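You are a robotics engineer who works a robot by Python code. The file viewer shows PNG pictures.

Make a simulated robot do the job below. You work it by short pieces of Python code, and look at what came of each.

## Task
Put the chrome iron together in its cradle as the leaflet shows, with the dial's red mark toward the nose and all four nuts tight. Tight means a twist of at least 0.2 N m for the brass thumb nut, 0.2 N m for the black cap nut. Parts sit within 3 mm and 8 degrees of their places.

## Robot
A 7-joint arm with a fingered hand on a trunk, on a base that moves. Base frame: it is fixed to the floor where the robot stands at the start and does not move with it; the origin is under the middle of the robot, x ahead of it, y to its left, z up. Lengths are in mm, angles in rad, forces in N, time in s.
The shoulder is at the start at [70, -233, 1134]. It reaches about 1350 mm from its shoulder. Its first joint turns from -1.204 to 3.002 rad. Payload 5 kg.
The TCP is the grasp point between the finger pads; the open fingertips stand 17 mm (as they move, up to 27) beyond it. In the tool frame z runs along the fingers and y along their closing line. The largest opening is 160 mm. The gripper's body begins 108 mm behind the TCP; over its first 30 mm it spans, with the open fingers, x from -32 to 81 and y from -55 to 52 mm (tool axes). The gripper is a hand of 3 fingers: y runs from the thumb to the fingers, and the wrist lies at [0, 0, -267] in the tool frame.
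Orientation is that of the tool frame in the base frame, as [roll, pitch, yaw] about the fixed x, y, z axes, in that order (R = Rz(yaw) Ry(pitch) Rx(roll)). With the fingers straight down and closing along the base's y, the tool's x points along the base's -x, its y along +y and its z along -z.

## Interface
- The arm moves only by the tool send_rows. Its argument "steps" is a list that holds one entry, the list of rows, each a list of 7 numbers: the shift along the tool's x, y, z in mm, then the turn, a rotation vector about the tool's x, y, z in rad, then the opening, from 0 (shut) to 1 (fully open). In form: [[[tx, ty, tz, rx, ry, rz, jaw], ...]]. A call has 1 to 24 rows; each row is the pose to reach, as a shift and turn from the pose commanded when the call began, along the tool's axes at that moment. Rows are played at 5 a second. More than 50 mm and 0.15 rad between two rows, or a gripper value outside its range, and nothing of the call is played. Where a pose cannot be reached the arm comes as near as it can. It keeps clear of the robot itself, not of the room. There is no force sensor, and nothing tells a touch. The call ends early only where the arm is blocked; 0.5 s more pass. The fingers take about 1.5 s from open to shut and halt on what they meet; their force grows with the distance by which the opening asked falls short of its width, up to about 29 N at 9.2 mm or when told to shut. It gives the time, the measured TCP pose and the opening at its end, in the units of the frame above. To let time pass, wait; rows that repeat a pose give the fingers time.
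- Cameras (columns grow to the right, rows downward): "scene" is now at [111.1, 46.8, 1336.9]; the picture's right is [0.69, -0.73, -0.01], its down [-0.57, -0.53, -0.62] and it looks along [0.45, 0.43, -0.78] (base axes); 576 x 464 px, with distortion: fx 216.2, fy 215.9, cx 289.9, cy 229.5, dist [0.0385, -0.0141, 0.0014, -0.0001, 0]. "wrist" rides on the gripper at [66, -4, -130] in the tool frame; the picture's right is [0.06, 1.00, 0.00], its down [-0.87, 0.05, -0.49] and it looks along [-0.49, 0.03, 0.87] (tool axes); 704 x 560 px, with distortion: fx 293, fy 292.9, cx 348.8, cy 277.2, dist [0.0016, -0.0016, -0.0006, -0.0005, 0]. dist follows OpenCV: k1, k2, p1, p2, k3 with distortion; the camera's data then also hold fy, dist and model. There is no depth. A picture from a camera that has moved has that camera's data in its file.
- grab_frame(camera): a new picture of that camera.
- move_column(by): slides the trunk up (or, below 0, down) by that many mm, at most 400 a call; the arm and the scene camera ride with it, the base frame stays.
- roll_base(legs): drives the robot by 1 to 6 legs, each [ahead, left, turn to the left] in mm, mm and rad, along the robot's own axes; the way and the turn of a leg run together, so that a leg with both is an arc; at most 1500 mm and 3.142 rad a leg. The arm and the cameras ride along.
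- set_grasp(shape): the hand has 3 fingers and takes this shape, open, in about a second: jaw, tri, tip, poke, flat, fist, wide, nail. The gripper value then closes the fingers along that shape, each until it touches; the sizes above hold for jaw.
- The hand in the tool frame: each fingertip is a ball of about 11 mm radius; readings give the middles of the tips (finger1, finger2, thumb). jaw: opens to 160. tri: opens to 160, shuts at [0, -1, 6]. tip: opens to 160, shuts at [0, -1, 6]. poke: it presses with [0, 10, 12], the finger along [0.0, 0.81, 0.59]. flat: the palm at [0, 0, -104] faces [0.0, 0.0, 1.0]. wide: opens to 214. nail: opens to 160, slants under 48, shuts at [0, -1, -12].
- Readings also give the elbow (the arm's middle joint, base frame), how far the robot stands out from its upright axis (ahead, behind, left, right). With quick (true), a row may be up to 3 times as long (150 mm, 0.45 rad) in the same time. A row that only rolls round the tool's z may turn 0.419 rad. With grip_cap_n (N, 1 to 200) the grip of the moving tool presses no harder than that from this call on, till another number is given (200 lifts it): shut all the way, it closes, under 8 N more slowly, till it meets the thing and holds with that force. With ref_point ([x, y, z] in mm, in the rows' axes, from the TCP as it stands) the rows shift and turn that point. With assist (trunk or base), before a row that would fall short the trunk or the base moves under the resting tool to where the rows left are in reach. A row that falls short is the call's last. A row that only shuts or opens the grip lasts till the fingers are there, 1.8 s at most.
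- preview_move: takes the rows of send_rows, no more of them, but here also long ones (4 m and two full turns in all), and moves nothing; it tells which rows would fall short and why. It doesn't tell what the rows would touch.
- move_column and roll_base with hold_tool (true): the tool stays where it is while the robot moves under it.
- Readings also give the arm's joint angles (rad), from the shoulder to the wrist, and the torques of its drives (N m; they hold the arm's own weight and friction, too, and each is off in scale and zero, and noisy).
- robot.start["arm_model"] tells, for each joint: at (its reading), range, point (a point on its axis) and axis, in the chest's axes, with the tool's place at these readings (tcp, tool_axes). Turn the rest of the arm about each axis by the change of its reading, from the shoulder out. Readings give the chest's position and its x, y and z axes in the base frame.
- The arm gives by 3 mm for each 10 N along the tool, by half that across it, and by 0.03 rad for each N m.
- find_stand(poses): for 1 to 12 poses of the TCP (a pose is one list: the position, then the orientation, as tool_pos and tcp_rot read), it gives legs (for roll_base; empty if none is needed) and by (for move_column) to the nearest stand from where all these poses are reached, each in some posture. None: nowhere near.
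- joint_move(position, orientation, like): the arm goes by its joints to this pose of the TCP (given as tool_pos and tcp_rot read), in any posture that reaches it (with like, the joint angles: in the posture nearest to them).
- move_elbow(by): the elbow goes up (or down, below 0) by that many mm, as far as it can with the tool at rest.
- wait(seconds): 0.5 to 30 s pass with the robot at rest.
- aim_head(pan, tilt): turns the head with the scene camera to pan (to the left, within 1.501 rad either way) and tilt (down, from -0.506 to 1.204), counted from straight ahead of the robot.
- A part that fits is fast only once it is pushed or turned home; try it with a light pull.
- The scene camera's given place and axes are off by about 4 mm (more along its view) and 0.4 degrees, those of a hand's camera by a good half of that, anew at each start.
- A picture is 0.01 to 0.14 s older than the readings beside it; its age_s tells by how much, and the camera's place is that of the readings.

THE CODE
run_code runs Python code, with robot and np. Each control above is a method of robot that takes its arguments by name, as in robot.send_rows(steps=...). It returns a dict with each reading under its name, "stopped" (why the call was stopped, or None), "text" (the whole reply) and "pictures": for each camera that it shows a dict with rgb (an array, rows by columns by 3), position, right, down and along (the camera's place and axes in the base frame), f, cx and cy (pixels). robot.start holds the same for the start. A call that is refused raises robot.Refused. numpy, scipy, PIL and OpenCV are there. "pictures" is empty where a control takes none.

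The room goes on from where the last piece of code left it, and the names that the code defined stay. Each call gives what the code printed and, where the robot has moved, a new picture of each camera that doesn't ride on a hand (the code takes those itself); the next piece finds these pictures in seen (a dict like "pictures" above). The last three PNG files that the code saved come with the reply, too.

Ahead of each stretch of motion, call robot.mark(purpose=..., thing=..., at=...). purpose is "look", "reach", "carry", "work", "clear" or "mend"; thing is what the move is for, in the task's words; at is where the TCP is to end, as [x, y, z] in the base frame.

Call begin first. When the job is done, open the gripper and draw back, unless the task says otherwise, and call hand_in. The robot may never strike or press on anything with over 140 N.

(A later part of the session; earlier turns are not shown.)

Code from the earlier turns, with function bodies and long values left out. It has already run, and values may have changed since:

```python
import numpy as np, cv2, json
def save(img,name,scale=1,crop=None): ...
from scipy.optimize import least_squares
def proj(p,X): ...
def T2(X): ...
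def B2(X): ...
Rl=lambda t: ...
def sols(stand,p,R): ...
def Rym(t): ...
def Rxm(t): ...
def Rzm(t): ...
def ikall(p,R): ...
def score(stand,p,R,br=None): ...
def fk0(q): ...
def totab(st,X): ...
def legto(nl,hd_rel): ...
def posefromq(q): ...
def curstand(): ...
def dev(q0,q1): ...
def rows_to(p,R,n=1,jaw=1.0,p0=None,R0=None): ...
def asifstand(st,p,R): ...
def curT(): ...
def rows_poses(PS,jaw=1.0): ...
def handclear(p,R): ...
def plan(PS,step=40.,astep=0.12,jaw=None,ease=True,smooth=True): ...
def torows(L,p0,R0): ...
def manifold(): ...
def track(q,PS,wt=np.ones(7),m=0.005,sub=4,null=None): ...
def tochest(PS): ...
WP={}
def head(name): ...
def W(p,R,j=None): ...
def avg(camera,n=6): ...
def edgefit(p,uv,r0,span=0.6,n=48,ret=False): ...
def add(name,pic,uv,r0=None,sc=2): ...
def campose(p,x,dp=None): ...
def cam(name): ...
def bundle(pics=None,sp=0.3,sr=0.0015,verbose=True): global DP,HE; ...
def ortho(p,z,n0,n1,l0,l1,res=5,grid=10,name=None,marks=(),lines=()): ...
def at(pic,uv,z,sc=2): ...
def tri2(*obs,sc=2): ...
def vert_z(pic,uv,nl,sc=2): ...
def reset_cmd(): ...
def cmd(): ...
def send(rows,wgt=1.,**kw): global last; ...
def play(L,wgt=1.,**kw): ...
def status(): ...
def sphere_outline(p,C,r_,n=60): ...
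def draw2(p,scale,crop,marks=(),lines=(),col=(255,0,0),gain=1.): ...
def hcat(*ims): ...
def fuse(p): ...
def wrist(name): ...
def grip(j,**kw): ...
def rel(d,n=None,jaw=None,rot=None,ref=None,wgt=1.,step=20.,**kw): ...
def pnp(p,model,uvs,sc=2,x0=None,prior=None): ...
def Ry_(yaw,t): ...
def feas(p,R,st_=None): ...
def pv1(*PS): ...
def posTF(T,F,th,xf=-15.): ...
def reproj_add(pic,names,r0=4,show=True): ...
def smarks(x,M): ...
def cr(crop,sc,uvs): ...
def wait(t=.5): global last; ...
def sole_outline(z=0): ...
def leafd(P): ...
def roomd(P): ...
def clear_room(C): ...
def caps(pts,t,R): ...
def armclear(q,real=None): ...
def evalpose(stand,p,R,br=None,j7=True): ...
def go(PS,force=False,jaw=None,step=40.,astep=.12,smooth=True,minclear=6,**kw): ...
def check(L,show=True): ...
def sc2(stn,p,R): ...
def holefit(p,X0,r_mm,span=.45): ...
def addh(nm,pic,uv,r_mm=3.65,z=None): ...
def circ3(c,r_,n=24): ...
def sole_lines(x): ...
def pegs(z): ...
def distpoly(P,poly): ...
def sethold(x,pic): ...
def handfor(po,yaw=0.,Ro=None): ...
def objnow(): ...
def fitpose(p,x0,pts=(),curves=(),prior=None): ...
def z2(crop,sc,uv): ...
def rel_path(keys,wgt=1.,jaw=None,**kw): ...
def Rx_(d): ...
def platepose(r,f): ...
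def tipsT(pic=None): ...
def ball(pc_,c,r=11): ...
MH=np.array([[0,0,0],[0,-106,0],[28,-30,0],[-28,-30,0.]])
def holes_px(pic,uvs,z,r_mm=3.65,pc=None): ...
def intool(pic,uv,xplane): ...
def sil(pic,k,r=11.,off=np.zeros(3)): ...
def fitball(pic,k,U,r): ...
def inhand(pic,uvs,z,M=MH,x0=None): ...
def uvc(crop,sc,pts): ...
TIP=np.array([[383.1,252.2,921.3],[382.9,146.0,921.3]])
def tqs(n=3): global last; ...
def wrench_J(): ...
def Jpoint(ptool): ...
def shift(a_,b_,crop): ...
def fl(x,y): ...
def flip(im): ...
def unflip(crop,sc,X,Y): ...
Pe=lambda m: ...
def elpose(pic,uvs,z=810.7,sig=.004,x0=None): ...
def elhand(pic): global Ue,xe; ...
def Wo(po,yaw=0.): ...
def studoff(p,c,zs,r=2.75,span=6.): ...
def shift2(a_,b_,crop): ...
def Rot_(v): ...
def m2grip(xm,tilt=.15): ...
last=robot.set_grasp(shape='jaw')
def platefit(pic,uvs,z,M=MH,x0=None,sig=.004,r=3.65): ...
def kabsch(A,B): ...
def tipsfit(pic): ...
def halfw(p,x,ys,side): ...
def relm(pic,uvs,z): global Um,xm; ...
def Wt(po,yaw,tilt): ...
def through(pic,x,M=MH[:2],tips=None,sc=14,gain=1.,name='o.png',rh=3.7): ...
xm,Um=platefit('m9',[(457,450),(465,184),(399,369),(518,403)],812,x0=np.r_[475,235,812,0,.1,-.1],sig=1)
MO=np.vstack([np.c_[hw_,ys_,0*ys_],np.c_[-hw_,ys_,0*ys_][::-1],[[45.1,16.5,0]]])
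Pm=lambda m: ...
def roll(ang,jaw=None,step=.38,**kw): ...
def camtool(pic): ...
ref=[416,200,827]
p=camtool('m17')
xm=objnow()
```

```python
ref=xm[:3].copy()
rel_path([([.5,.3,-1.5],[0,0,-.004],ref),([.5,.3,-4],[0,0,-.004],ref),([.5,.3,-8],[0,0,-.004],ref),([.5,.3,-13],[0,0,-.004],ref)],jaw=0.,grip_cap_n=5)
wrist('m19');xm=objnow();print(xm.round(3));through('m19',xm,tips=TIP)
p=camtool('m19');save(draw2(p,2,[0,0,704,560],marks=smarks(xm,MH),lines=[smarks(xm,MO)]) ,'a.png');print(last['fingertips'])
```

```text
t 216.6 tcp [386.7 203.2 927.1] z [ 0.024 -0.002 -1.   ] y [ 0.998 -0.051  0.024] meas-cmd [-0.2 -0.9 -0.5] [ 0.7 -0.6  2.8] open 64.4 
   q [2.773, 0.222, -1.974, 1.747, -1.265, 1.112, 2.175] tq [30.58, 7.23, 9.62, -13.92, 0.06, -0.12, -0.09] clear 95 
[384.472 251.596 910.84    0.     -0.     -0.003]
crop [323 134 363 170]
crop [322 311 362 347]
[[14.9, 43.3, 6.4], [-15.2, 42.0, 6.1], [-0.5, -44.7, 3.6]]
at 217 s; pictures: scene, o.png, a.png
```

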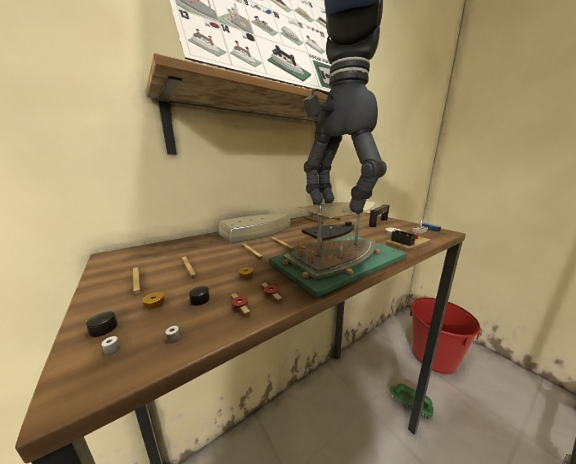

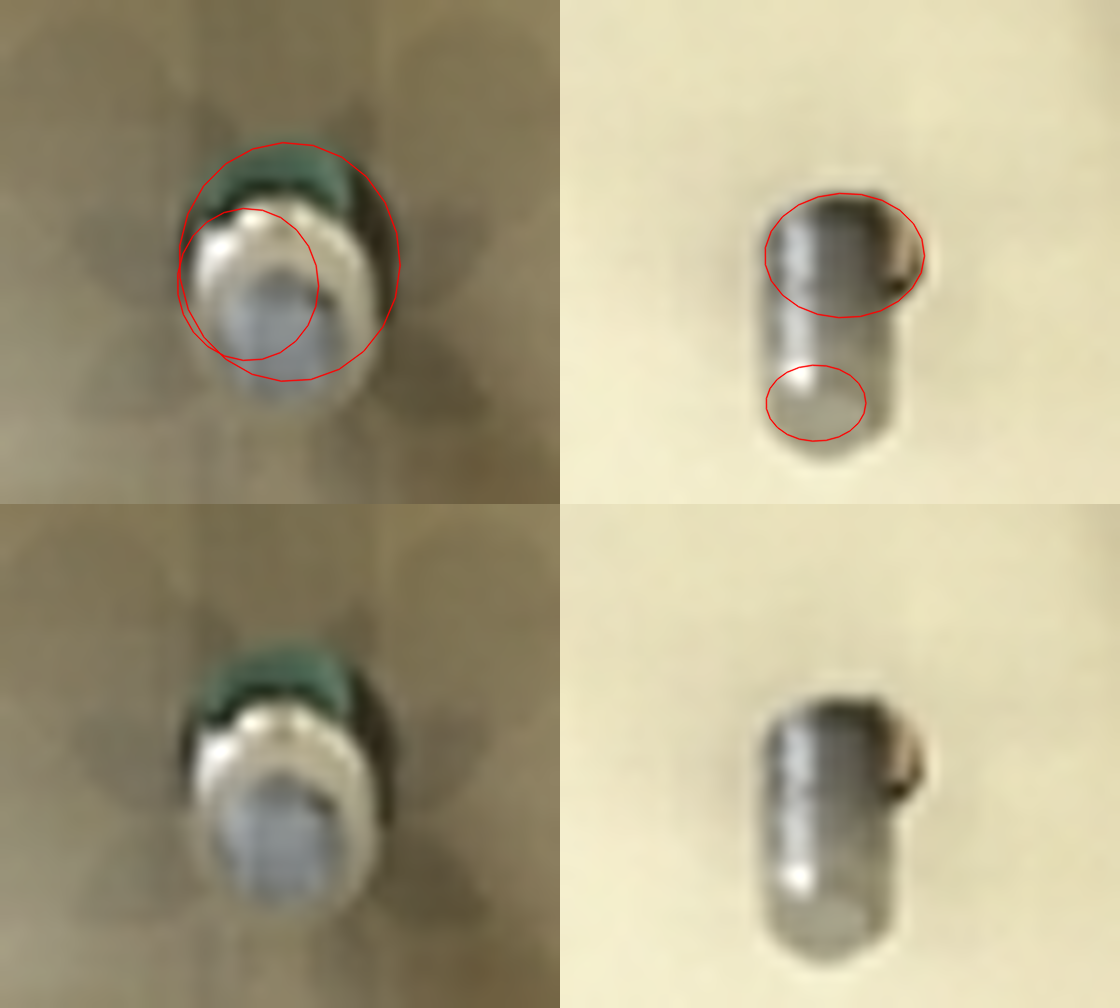

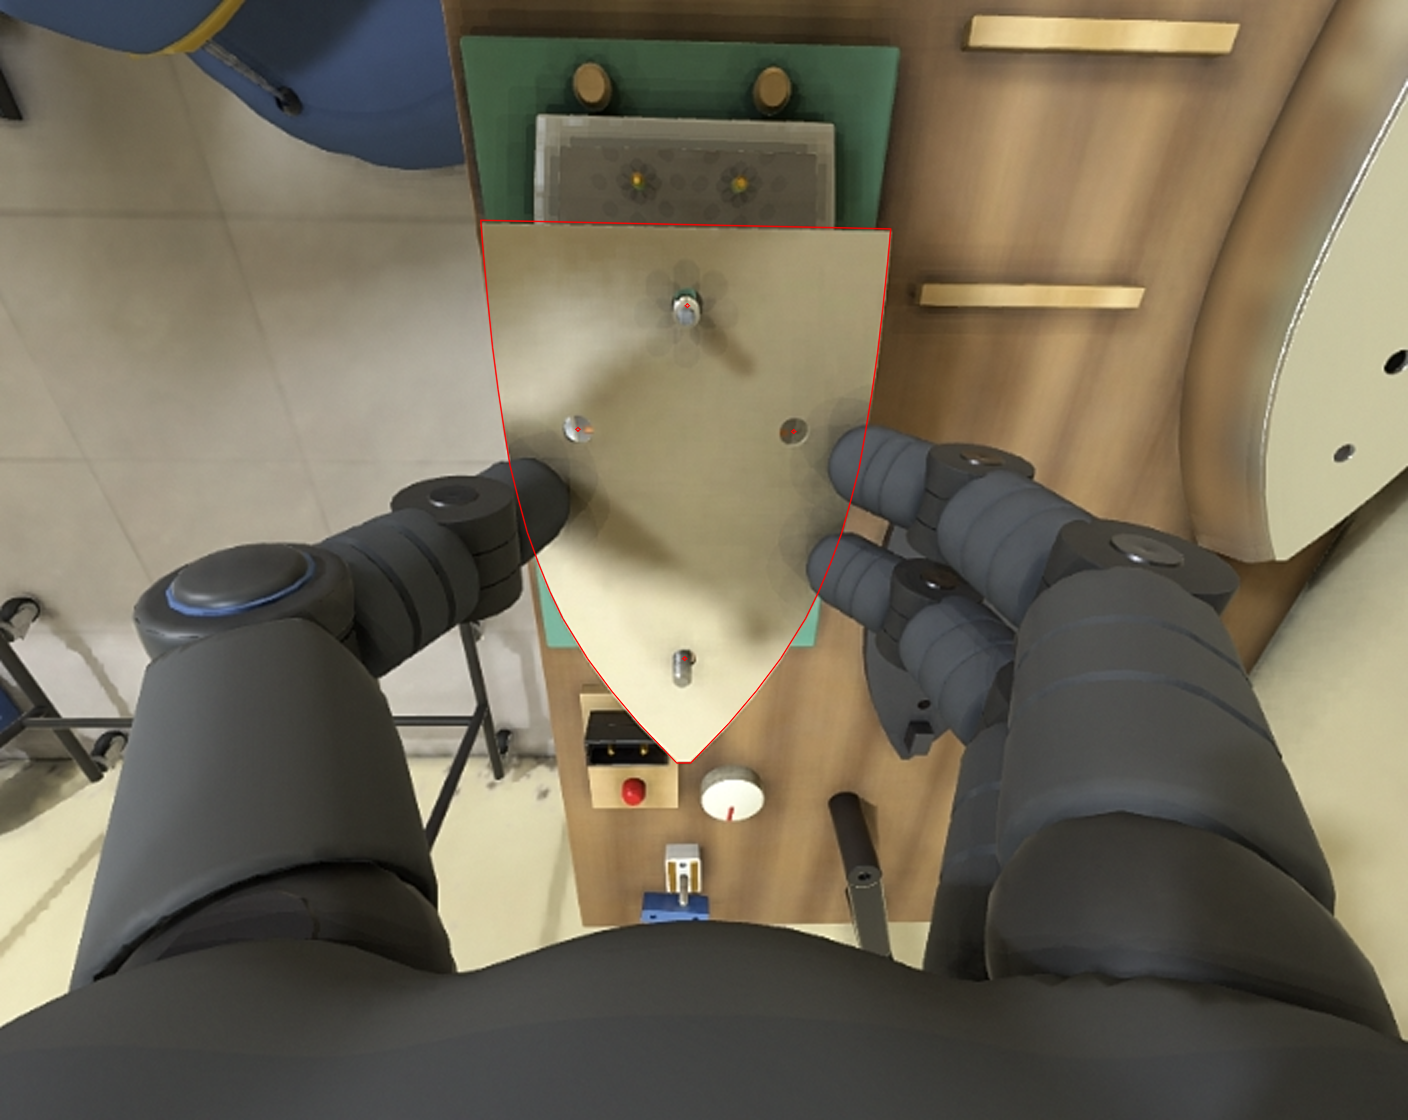

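```python
ref=xm[:3].copy()
rel_path([([-.1,-.1,-z],[0,0,-.002],ref) for z in (4,11,20,30,40,49,56,61)],jaw=0.,grip_cap_n=5)
wrist('m20');xm=objnow();print(xm.round(3));through('m20',xm,M=MH[2:],tips=[(411.6,221.6,844),(355.8,221.8,844)])
p=camtool('m20');save(draw2(p,2,[0,0,704,560],marks=smarks(xm,MH),lines=[smarks(xm,MO)]) ,'a.png');print(last['fingertips'])
```

```text
t 218.6 tcp [387.4 204.1 866.9] z [ 0.024 -0.002 -1.   ] y [ 0.998 -0.06   0.025] meas-cmd [0.6 0.  0.3] [ 0.5 -1.7 -4.2] open 64.4 
   q [2.683, 0.267, -1.916, 1.857, -1.206, 0.997, 2.32] tq [32.89, 5.18, 12.35, -13.01, 0.14, -0.14, -0.12] clear 101 
[385.561 252.44  850.636  -0.     -0.001  -0.012]
crop [376 197 416 233]
crop [268 196 308 232]
[[14.9, 43.3, 6.4], [-15.2, 42.0, 6.1], [-0.5, -44.7, 3.6]]
at 219 s; pictures: scene, o.png, a.png
```

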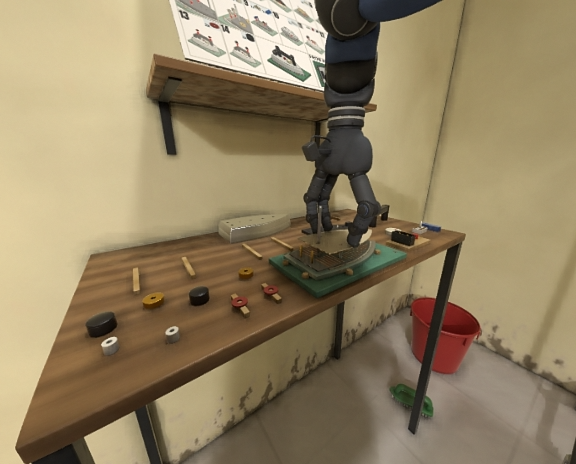

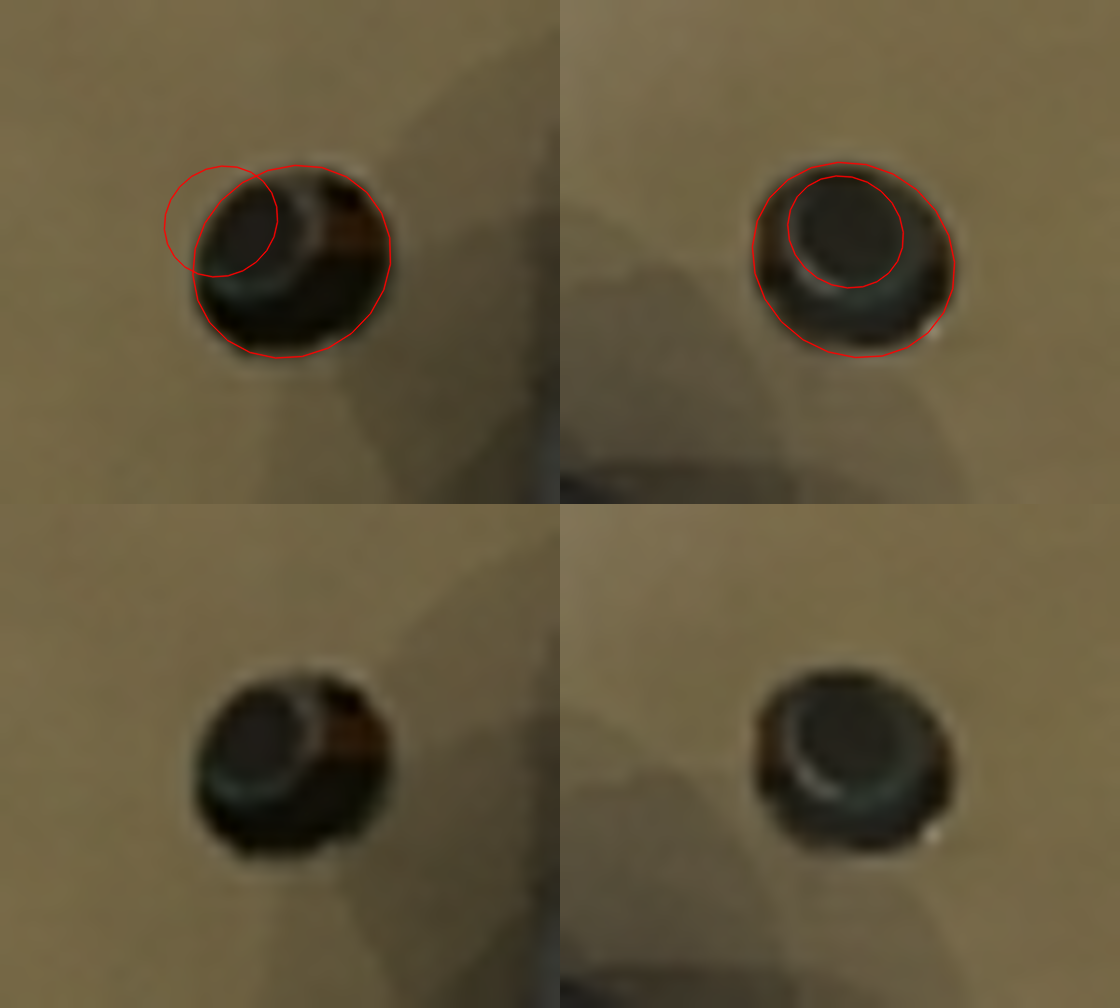

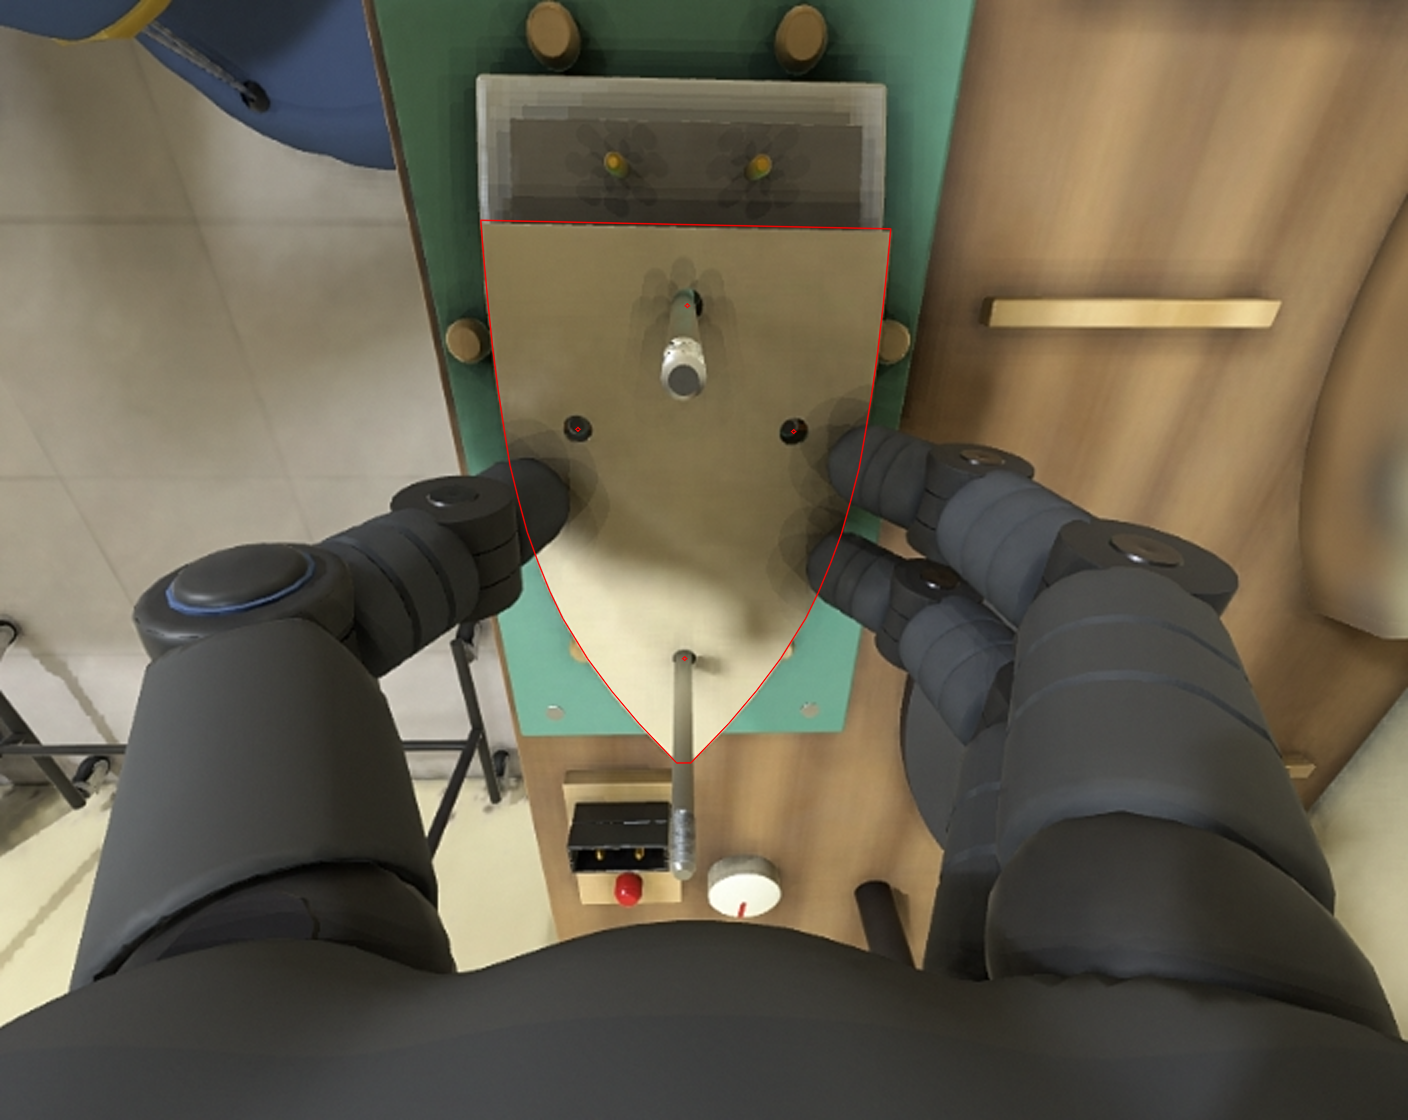

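```python
rel_path([([-.7,0,-z],) for z in (3,8,14,19,22)],jaw=0.,grip_cap_n=5)
wrist('m21');xm=objnow();print(xm.round(3),last['fingertips'])
robot.mark(purpose='clear',thing='second mica sheet',at=B2([387,204,860]).tolist())
rel_path([([0,0,0],None,None,.46),([0,0,0],None,None,.52),([0,0,1],None,None,.58),([0,0,6],None,None,.62),([0,0,14],None,None,.66)],grip_cap_n=200)
wrist('m22');p=camtool('m22');xs=np.r_[383.1,252.2,823.8,0,0,0]
save(draw2(p,2,[0,0,704,560],marks=smarks(xs,MH),lines=[smarks(xs,MO)]) ,'a.png')
```

```text
t 219.9 tcp [386.  204.5 843.4] z [ 0.025 -0.    -1.   ] y [ 0.998 -0.06   0.025] meas-cmd [-0.1  0.4 -1.1] [ 2.3 -1.9 -4.1] open 64.4 
   q [2.66, 0.278, -1.911, 1.895, -1.176, 0.962, 2.361] tq [33.16, 5.46, 11.85, -12.99, -0.09, -0.02, -0.03] clear 103 
[384.219 252.879 827.232   0.002  -0.001  -0.012] [[14.9, 43.3, 6.4], [-15.2, 42.0, 6.1], [-0.5, -44.7, 3.6]]
t 222.4 tcp [385.8 203.7 857.8] z [ 0.025 -0.    -1.   ] y [ 0.998 -0.06   0.025] meas-cmd [-0.2 -0.4 -0.7] [ 2.3 -1.8 -3.7] open 101.6 
   q [2.676, 0.271, -1.913, 1.871, -1.196, 0.986, 2.335] tq [31.68, 4.89, 11.74, -12.98, 0.17, -0.19, -0.12] clear 102
at 222 s; pictures: scene, a.png
```

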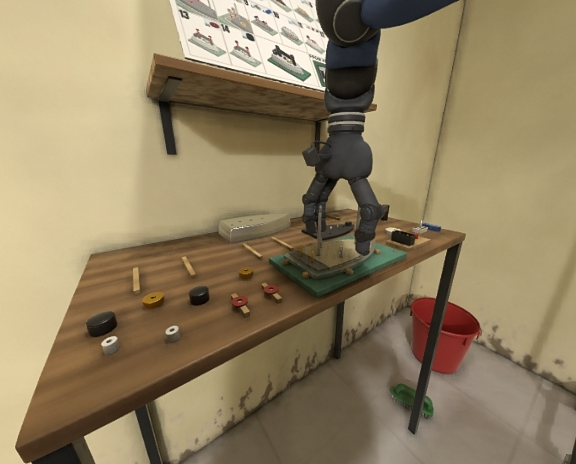

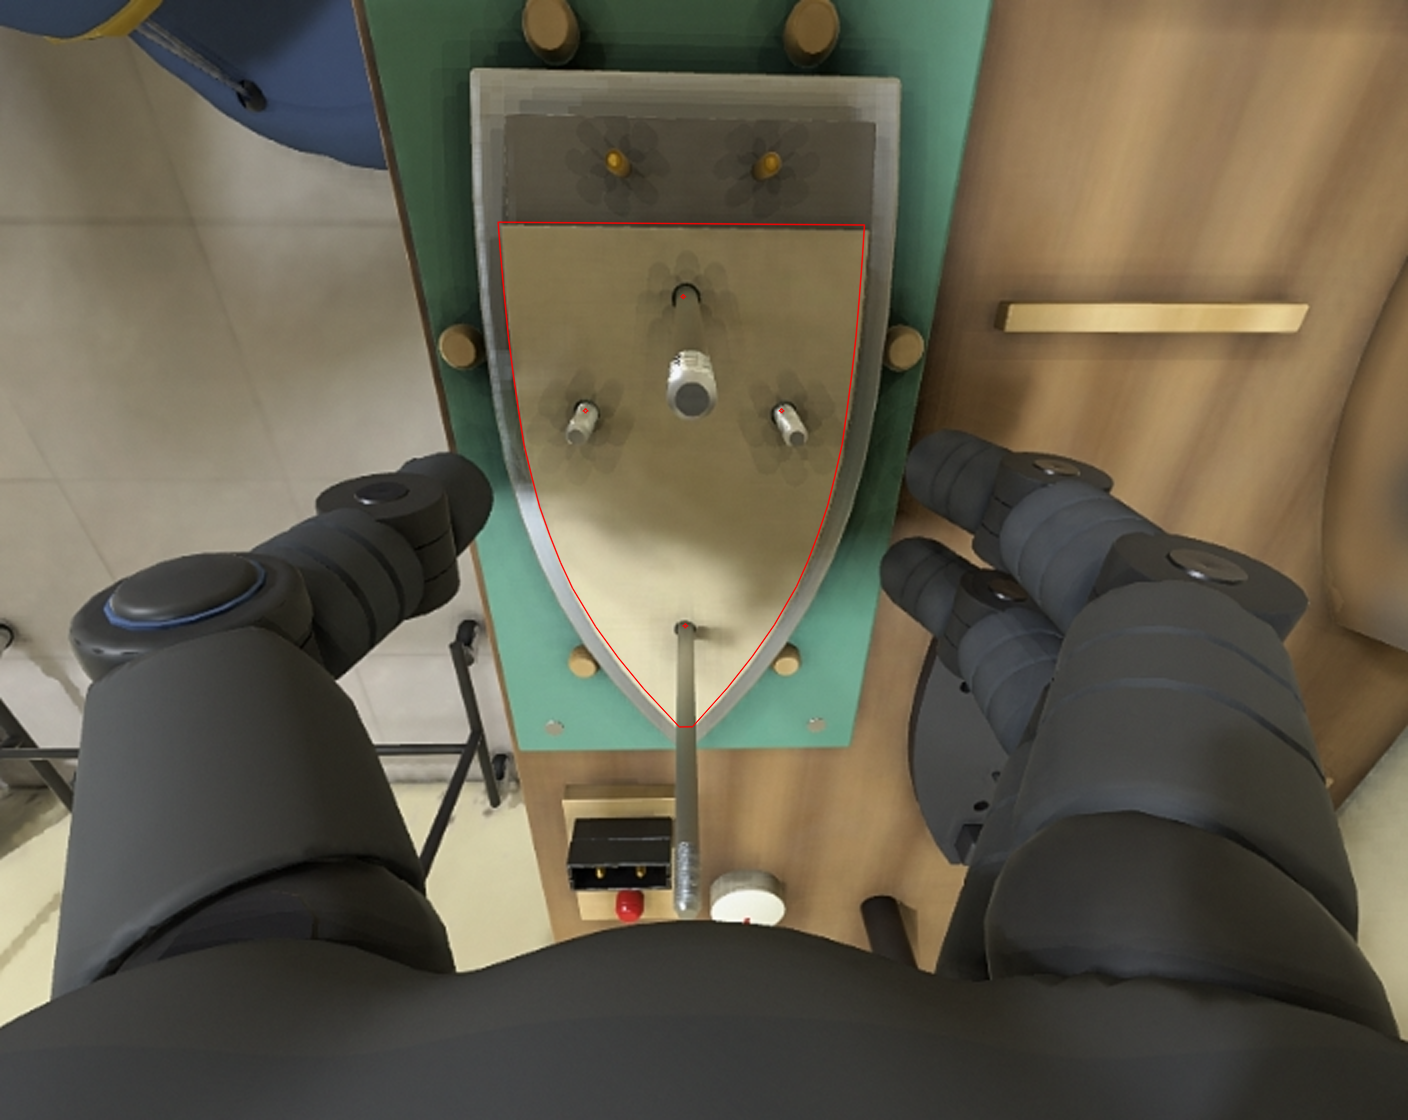

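```python
import linecache
ks=[k for k in linecache.cache if k.startswith('code')]
c=B2([528,60,808]);L=[]
for k,p in WP.items():
    v=c-p['position'];d=v@p['along']
    if d<=0: continue
    uv=proj(p,c)
    h,w=p['rgb'].shape[:2]
    if 30<uv[0]<w-30 and 30<uv[1]<h-30 and w>600: L.append((round(d),k,uv.round().tolist(),T2(p['position']).round().tolist()))
L.sort()
for x in L[:40]:print(x)
ims=[]
for d,k,uv,_ in L[:30]:
    p=WP[k];u=np.array(uv,int);im=cv2.copyMakeBorder(p['rgb'],200,200,200,200,0)[u[1]+200-110:u[1]+200+110,u[0]+200-120:u[0]+200+120].copy();cv2.putText(im,k,(3,15),0,.6,(255,255,0),2);ims.append(im)
while len(ims)%6: ims.append(ims[0]*0)
save(np.vstack([np.hstack(ims[i:i+6]) for i in range(0,len(ims),6)]),'a.png')
```

```text
(118, 'e1', [527.0, 63.0], [464.0, -12.0, 940.0])
(216, 'm12', [494.0, 419.0], [447.0, 260.0, 958.0])
(229, 'm11', [485.0, 417.0], [435.0, 270.0, 959.0])
(235, 'm14', [427.0, 400.0], [473.0, 261.0, 967.0])
(235, 'm15', [427.0, 401.0], [475.0, 261.0, 967.0])
(236, 'm10', [535.0, 406.0], [391.0, 263.0, 978.0])
(250, 'm13', [422.0, 384.0], [469.0, 262.0, 983.0])
(250, 'm21', [513.0, 395.0], [383.0, 270.0, 973.0])
(262, 'm22', [505.0, 381.0], [383.0, 270.0, 987.0])
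(263, 'm16', [414.0, 369.0], [462.0, 262.0, 993.0])
(269, 'm20', [499.0, 373.0], [385.0, 269.0, 995.0])
(274, 'k5', [480.0, 292.0], [309.0, 206.0, 953.0])
(281, 'k4', [477.0, 299.0], [308.0, 205.0, 964.0])
(295, 's1', [474.0, 204.0], [422.0, 192.0, 1090.0])
(311, 'e8', [215.0, 239.0], [259.0, 183.0, 985.0])
(323, 'e7', [220.0, 223.0], [256.0, 185.0, 1004.0])
(323, 'm19', [472.0, 331.0], [384.0, 270.0, 1056.0])
(327, 'e9', [220.0, 218.0], [256.0, 183.0, 1015.0])
(334, 'm18', [469.0, 323.0], [382.0, 268.0, 1069.0])
(338, 'm17', [467.0, 321.0], [381.0, 268.0, 1074.0])
(506, 'leaf', [410.0, 478.0], [390.0, 199.0, 1400.0])
(517, 'w1', [356.0, 339.0], [295.0, -27.0, 1275.0])
(624, 'w2', [375.0, 269.0], [113.0, 121.0, 1274.0])
at 222 s; pictures: a.png
```

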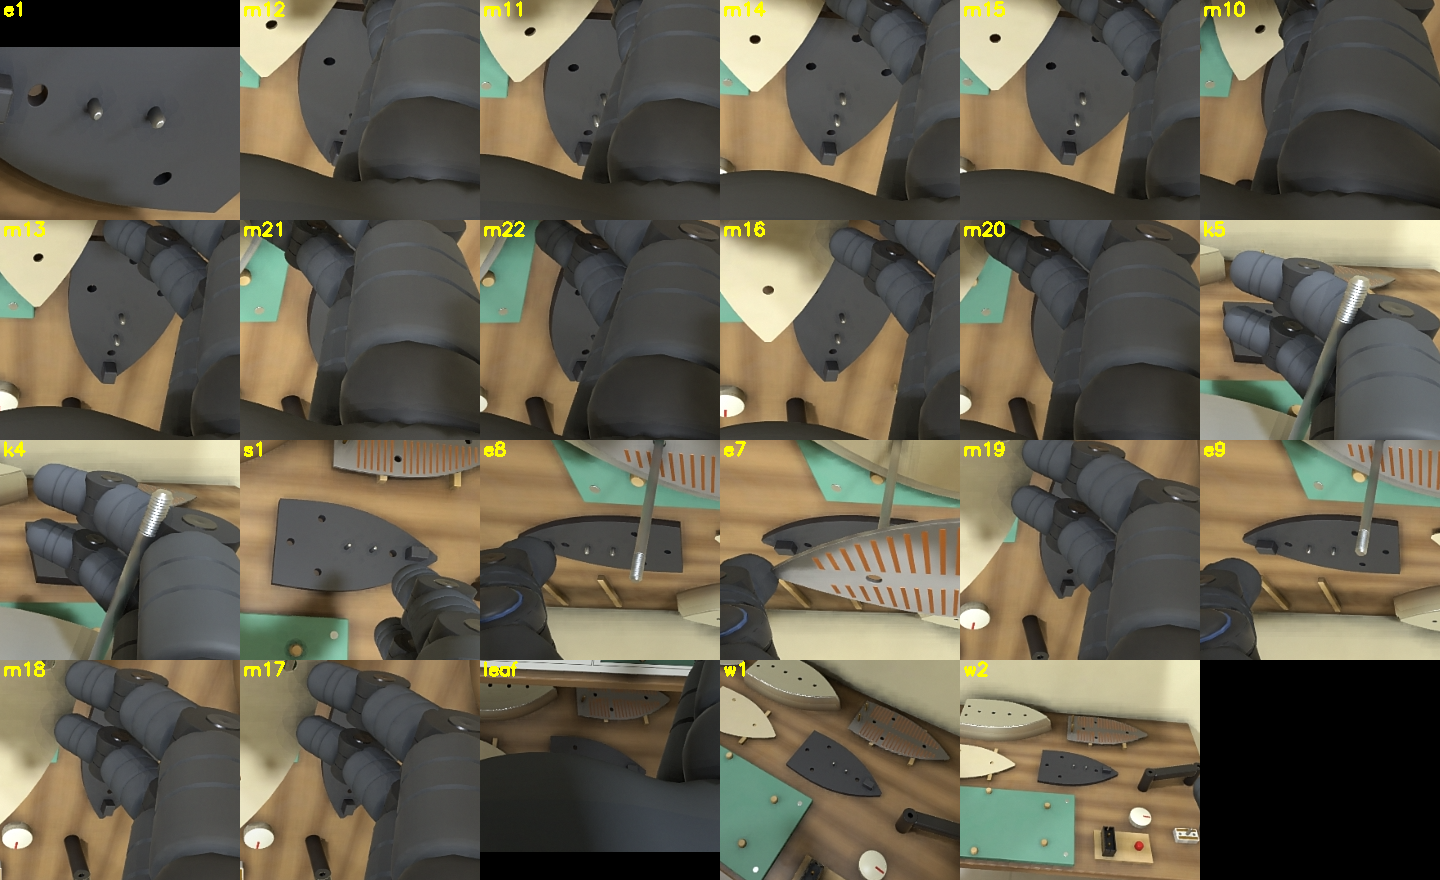

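```python
save(draw2(WP['e1'],3,(330,0,704,200),gain=1.6),'a.png')
save(np.vstack([draw2(WP['e9'],6,(110,170,330,270),gain=1.6),draw2(WP['s1'],6,(370,140,590,260),gain=1.6)]),'b.png')
save(draw2(WP['m14'],7,(360,320,500,470),gain=1.6),'c.png')
for k in ('e1','e9','s1','m14'):print(k,T2(WP[k]['position']).round(),T2(WP[k]['along']).round(2))
```

```text
e1 [464. -12. 940.] [ 0.9   0.03 -0.44]
e9 [ 256.  183. 1015.] [ 0.89  0.07 -0.45]
s1 [ 422.  192. 1090.] [ 0.09 -0.04 -1.  ]
m14 [473. 261. 967.] [-0.05 -0.49 -0.87]
at 222 s; pictures: a.png, b.png, c.png
```

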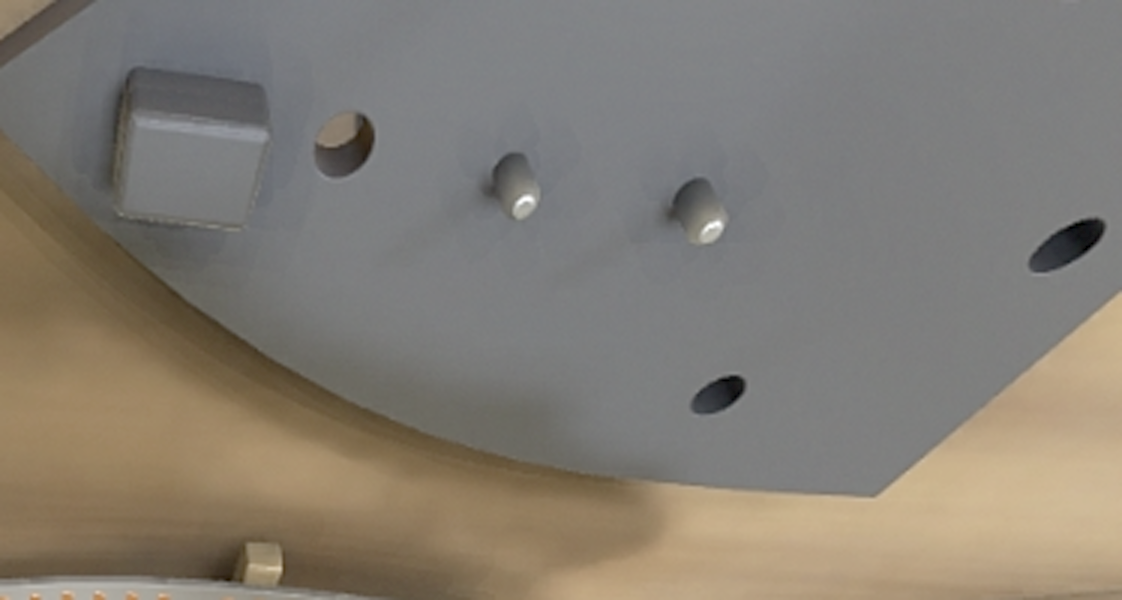

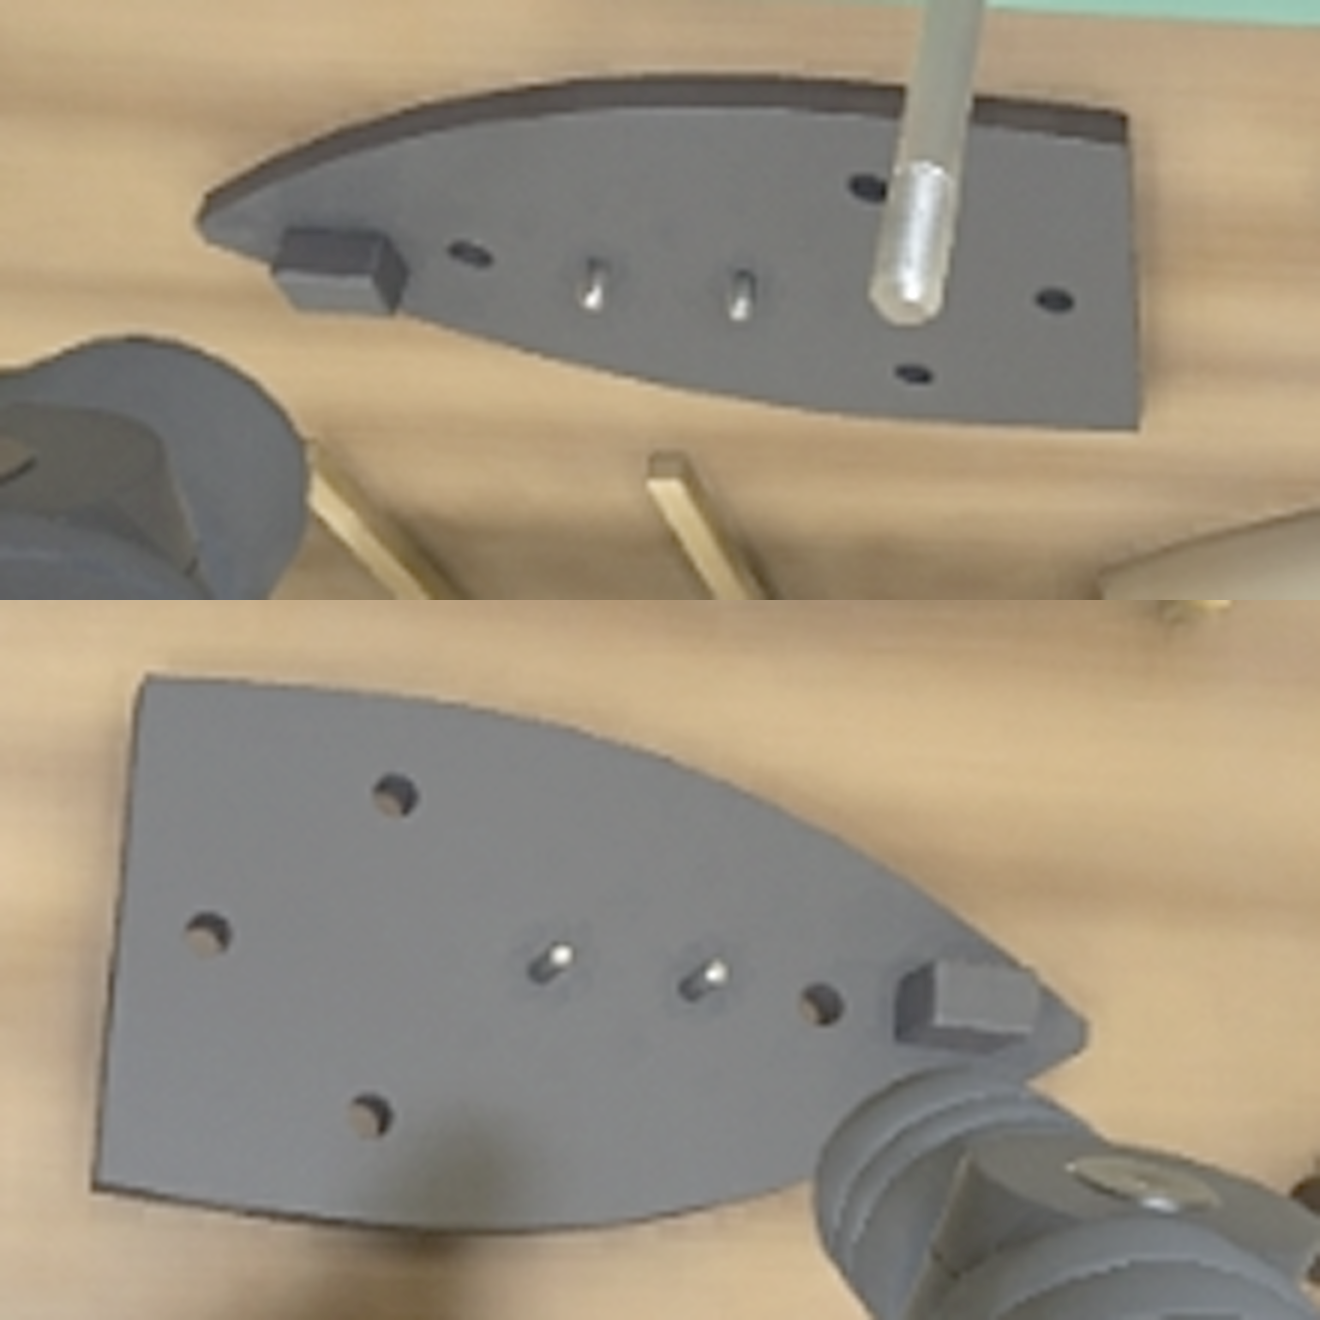

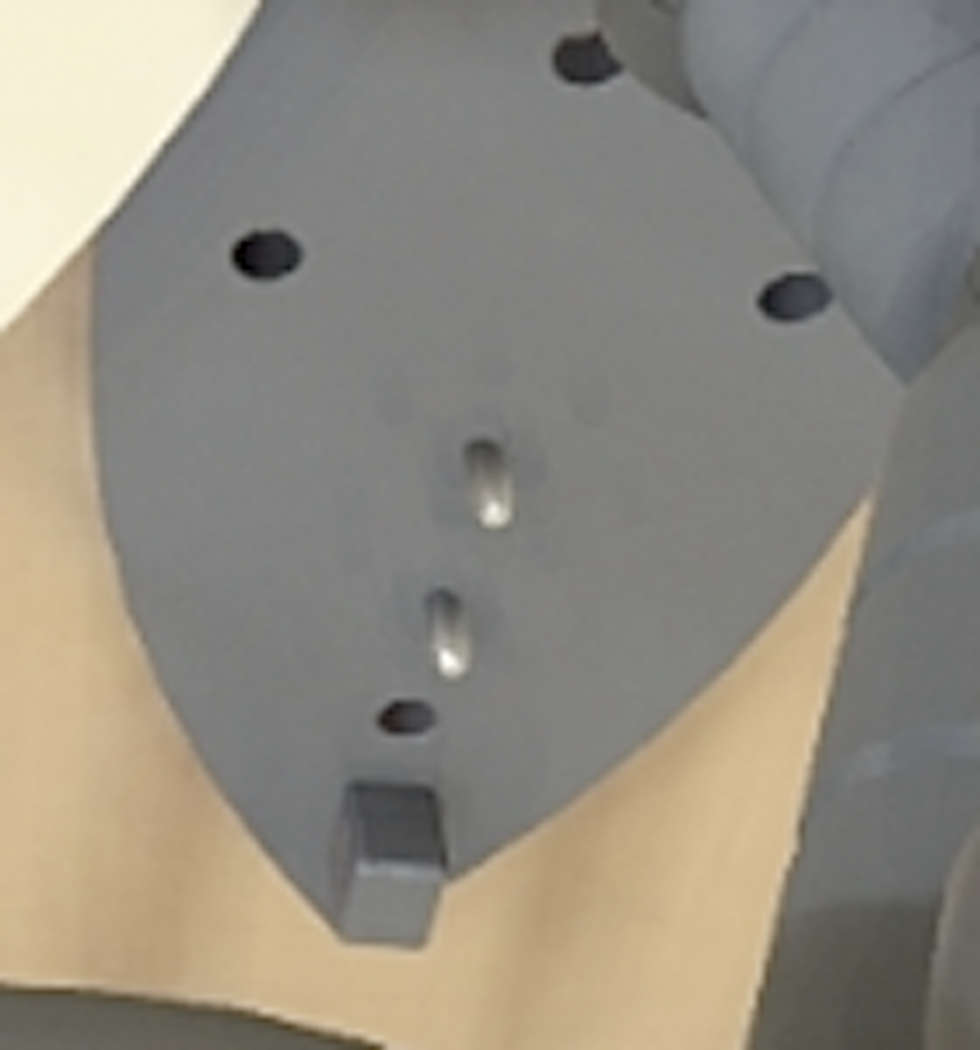

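```python
print(MO.round(1).tolist()[:40],MH)
D={'e1':((330,0),3,dict(f=(345,144),a=(718,395),r=(1067,245),pf=(524,206),pr=(711,230),L_nn=(122,113),L_nh=(271,126),L_fn=(116,215),L_fh=(246,229),B_nn=(131,68),B_nh=(265,84),hf=(876,496))),
'e9':((110,170),6,dict(f=(470,253),b=(868,187),a=(913,373),r=(1054,299),pf=(593,304),pr=(739,314),B_nn=(288,230),B_nh=(388,233),L_nn=(271,272),L_nh=(374,279),L_fn=(296,308),L_fh=(395,315),hn=(1130,145),hnb=(1127,113),hf=(1140,430),nn=(198,222),nnb=(207,195),nf=(207,242))),
's1':((370,140),6,dict(r=(208,333),a=(396,195),b=(371,516),f=(822,403),pr=(562,356),pf=(716,372),L_fh=(939,360),L_fn=(1037,372),L_nn=(1033,435),L_nh=(934,424),hf=(147,76),hn=(97,582),hnb=(92,591),nf=(1087,421),nn=(1085,448))),
'm14':((360,320),7,dict(b=(267,254),a=(795,297),r=(586,58),f=(407,717),pr=(496,517),pf=(452,667),L_nh=(358,862),L_fh=(443,867),L_fn=(428,949),L_nn=(343,941),B_nh=(352,784)))}
names=sorted({k for v in D.values() for k in v[2]}-set('rfab'));HM=dict(zip('rfab',MH))
def px(pic,k): c0,sc,d=D[pic];return (np.array(d[k])+.5)/sc-.5+c0
x0=np.r_[530.2,130.7,808,0,0,-.046]
def f(v):
    P=dict(HM);P.update({k:v[24+3*i:27+3*i] for i,k in enumerate(names)});r=[]
    for j,pic in enumerate(D):
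        x=v[6*j:6*j+6];p=camtool(pic);r+=[(x[:3]-x0[:3])/4,x[3:5]/.006]
        for k in D[pic][2]: r.append((proj(p,smarks(x,[P[k]])[0])-px(pic,k))/.3)
    r+=[[(P['hnb'][0]-P['hn'][0])*5,(P['hnb'][1]-P['hn'][1])*5,(P['nnb'][0]-P['nn'][0])*5,(P['nnb'][1]-P['nn'][1])*5]]
    r+=[[P[k][2]*3 for k in('hn','hf','nn','nf','B_nn','B_nh')]]
    return np.concatenate(r)
v=np.r_[np.tile(x0,4),np.tile([0,-80,0],len(names))];s=least_squares(f,v);v=s.x;print(np.sqrt((s.fun**2).mean()))
print(v[:24].reshape(4,6).round(3))
PP={k:v[24+3*i:27+3*i] for i,k in enumerate(names)}
for k in names:print(k,PP[k].round(1))
XPP=v[:24].reshape(4,6)
```

```text
[[45.1, 16.5, 0.0], [45.6, 10.0, 0.0], [46.2, 0.0, 0.0], [46.7, -10.0, -0.0], [46.9, -20.0, -0.0], [46.9, -30.0, -0.0], [46.8, -40.0, -0.0], [45.9, -50.0, -0.0], [44.8, -60.0, -0.0], [42.9, -70.0, -0.0], [40.6, -80.0, -0.0], [37.7, -90.0, -0.0], [31.3, -106.0, -0.0], [24.3, -120.0, -0.0], [15.7, -135.0, -0.0], [2.6, -155.0, -0.0], [-2.6, -155.0, -0.0], [-15.7, -135.0, -0.0], [-24.3, -120.0, -0.0], [-31.3, -106.0, -0.0], [-37.7, -90.0, -0.0], [-40.6, -80.0, -0.0], [-42.9, -70.0, -0.0], [-44.8, -60.0, -0.0], [-45.9, -50.0, -0.0], [-46.8, -40.0, -0.0], [-46.9, -30.0, -0.0], [-46.9, -20.0, -0.0], [-46.7, -10.0, -0.0], [-46.2, 0.0, 0.0], [-45.6, 10.0, 0.0], [-45.1, 16.5, 0.0], [45.1, 16.5, 0.0]] [[   0.    0.    0.]
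 [   0. -106.    0.]
 [  28.  -30.    0.]
 [ -28.  -30.    0.]]
0.7860304587666406
[[529.266 131.502 809.308  -0.006  -0.001  -0.05 ]
 [530.85  130.424 806.876  -0.002   0.004  -0.049]
 [530.958 129.539 806.158  -0.002  -0.003  -0.049]
 [531.513 130.148 807.095  -0.001  -0.     -0.046]]
B_nh [  -5.3 -118.5    0.5]
B_nn [  -5.  -135.3    0.6]
L_fh [   5.5 -118.5   11.3]
L_fn [   5.9 -135.5   11.3]
L_nh [  -5.6 -118.7   10.9]
L_nn [  -4.7 -136.4   10.4]
hf [43.8 14.9  0. ]
hn [-44.5  15.1  -0. ]
hnb [-44.5  14.9  -7. ]
nf [   2.6 -152.8   -0.1]
nn [  -2.3 -152.5   -0.3]
nnb [  -2.3 -152.6   -7. ]
pf [  0.1 -83.    8.8]
pr [  0.  -57.1   8.7]
at 222 s; pictures: none, as the robot has not moved
```

```python
save(WP['a18']['rgb'],'a.png',2);save(WP['k1']['rgb'],'b.png',2)
save(head('h')['rgb'],'c.png',6,(280,100,420,270))
```

```text
at 222 s; pictures: a.png, b.png, c.png
```

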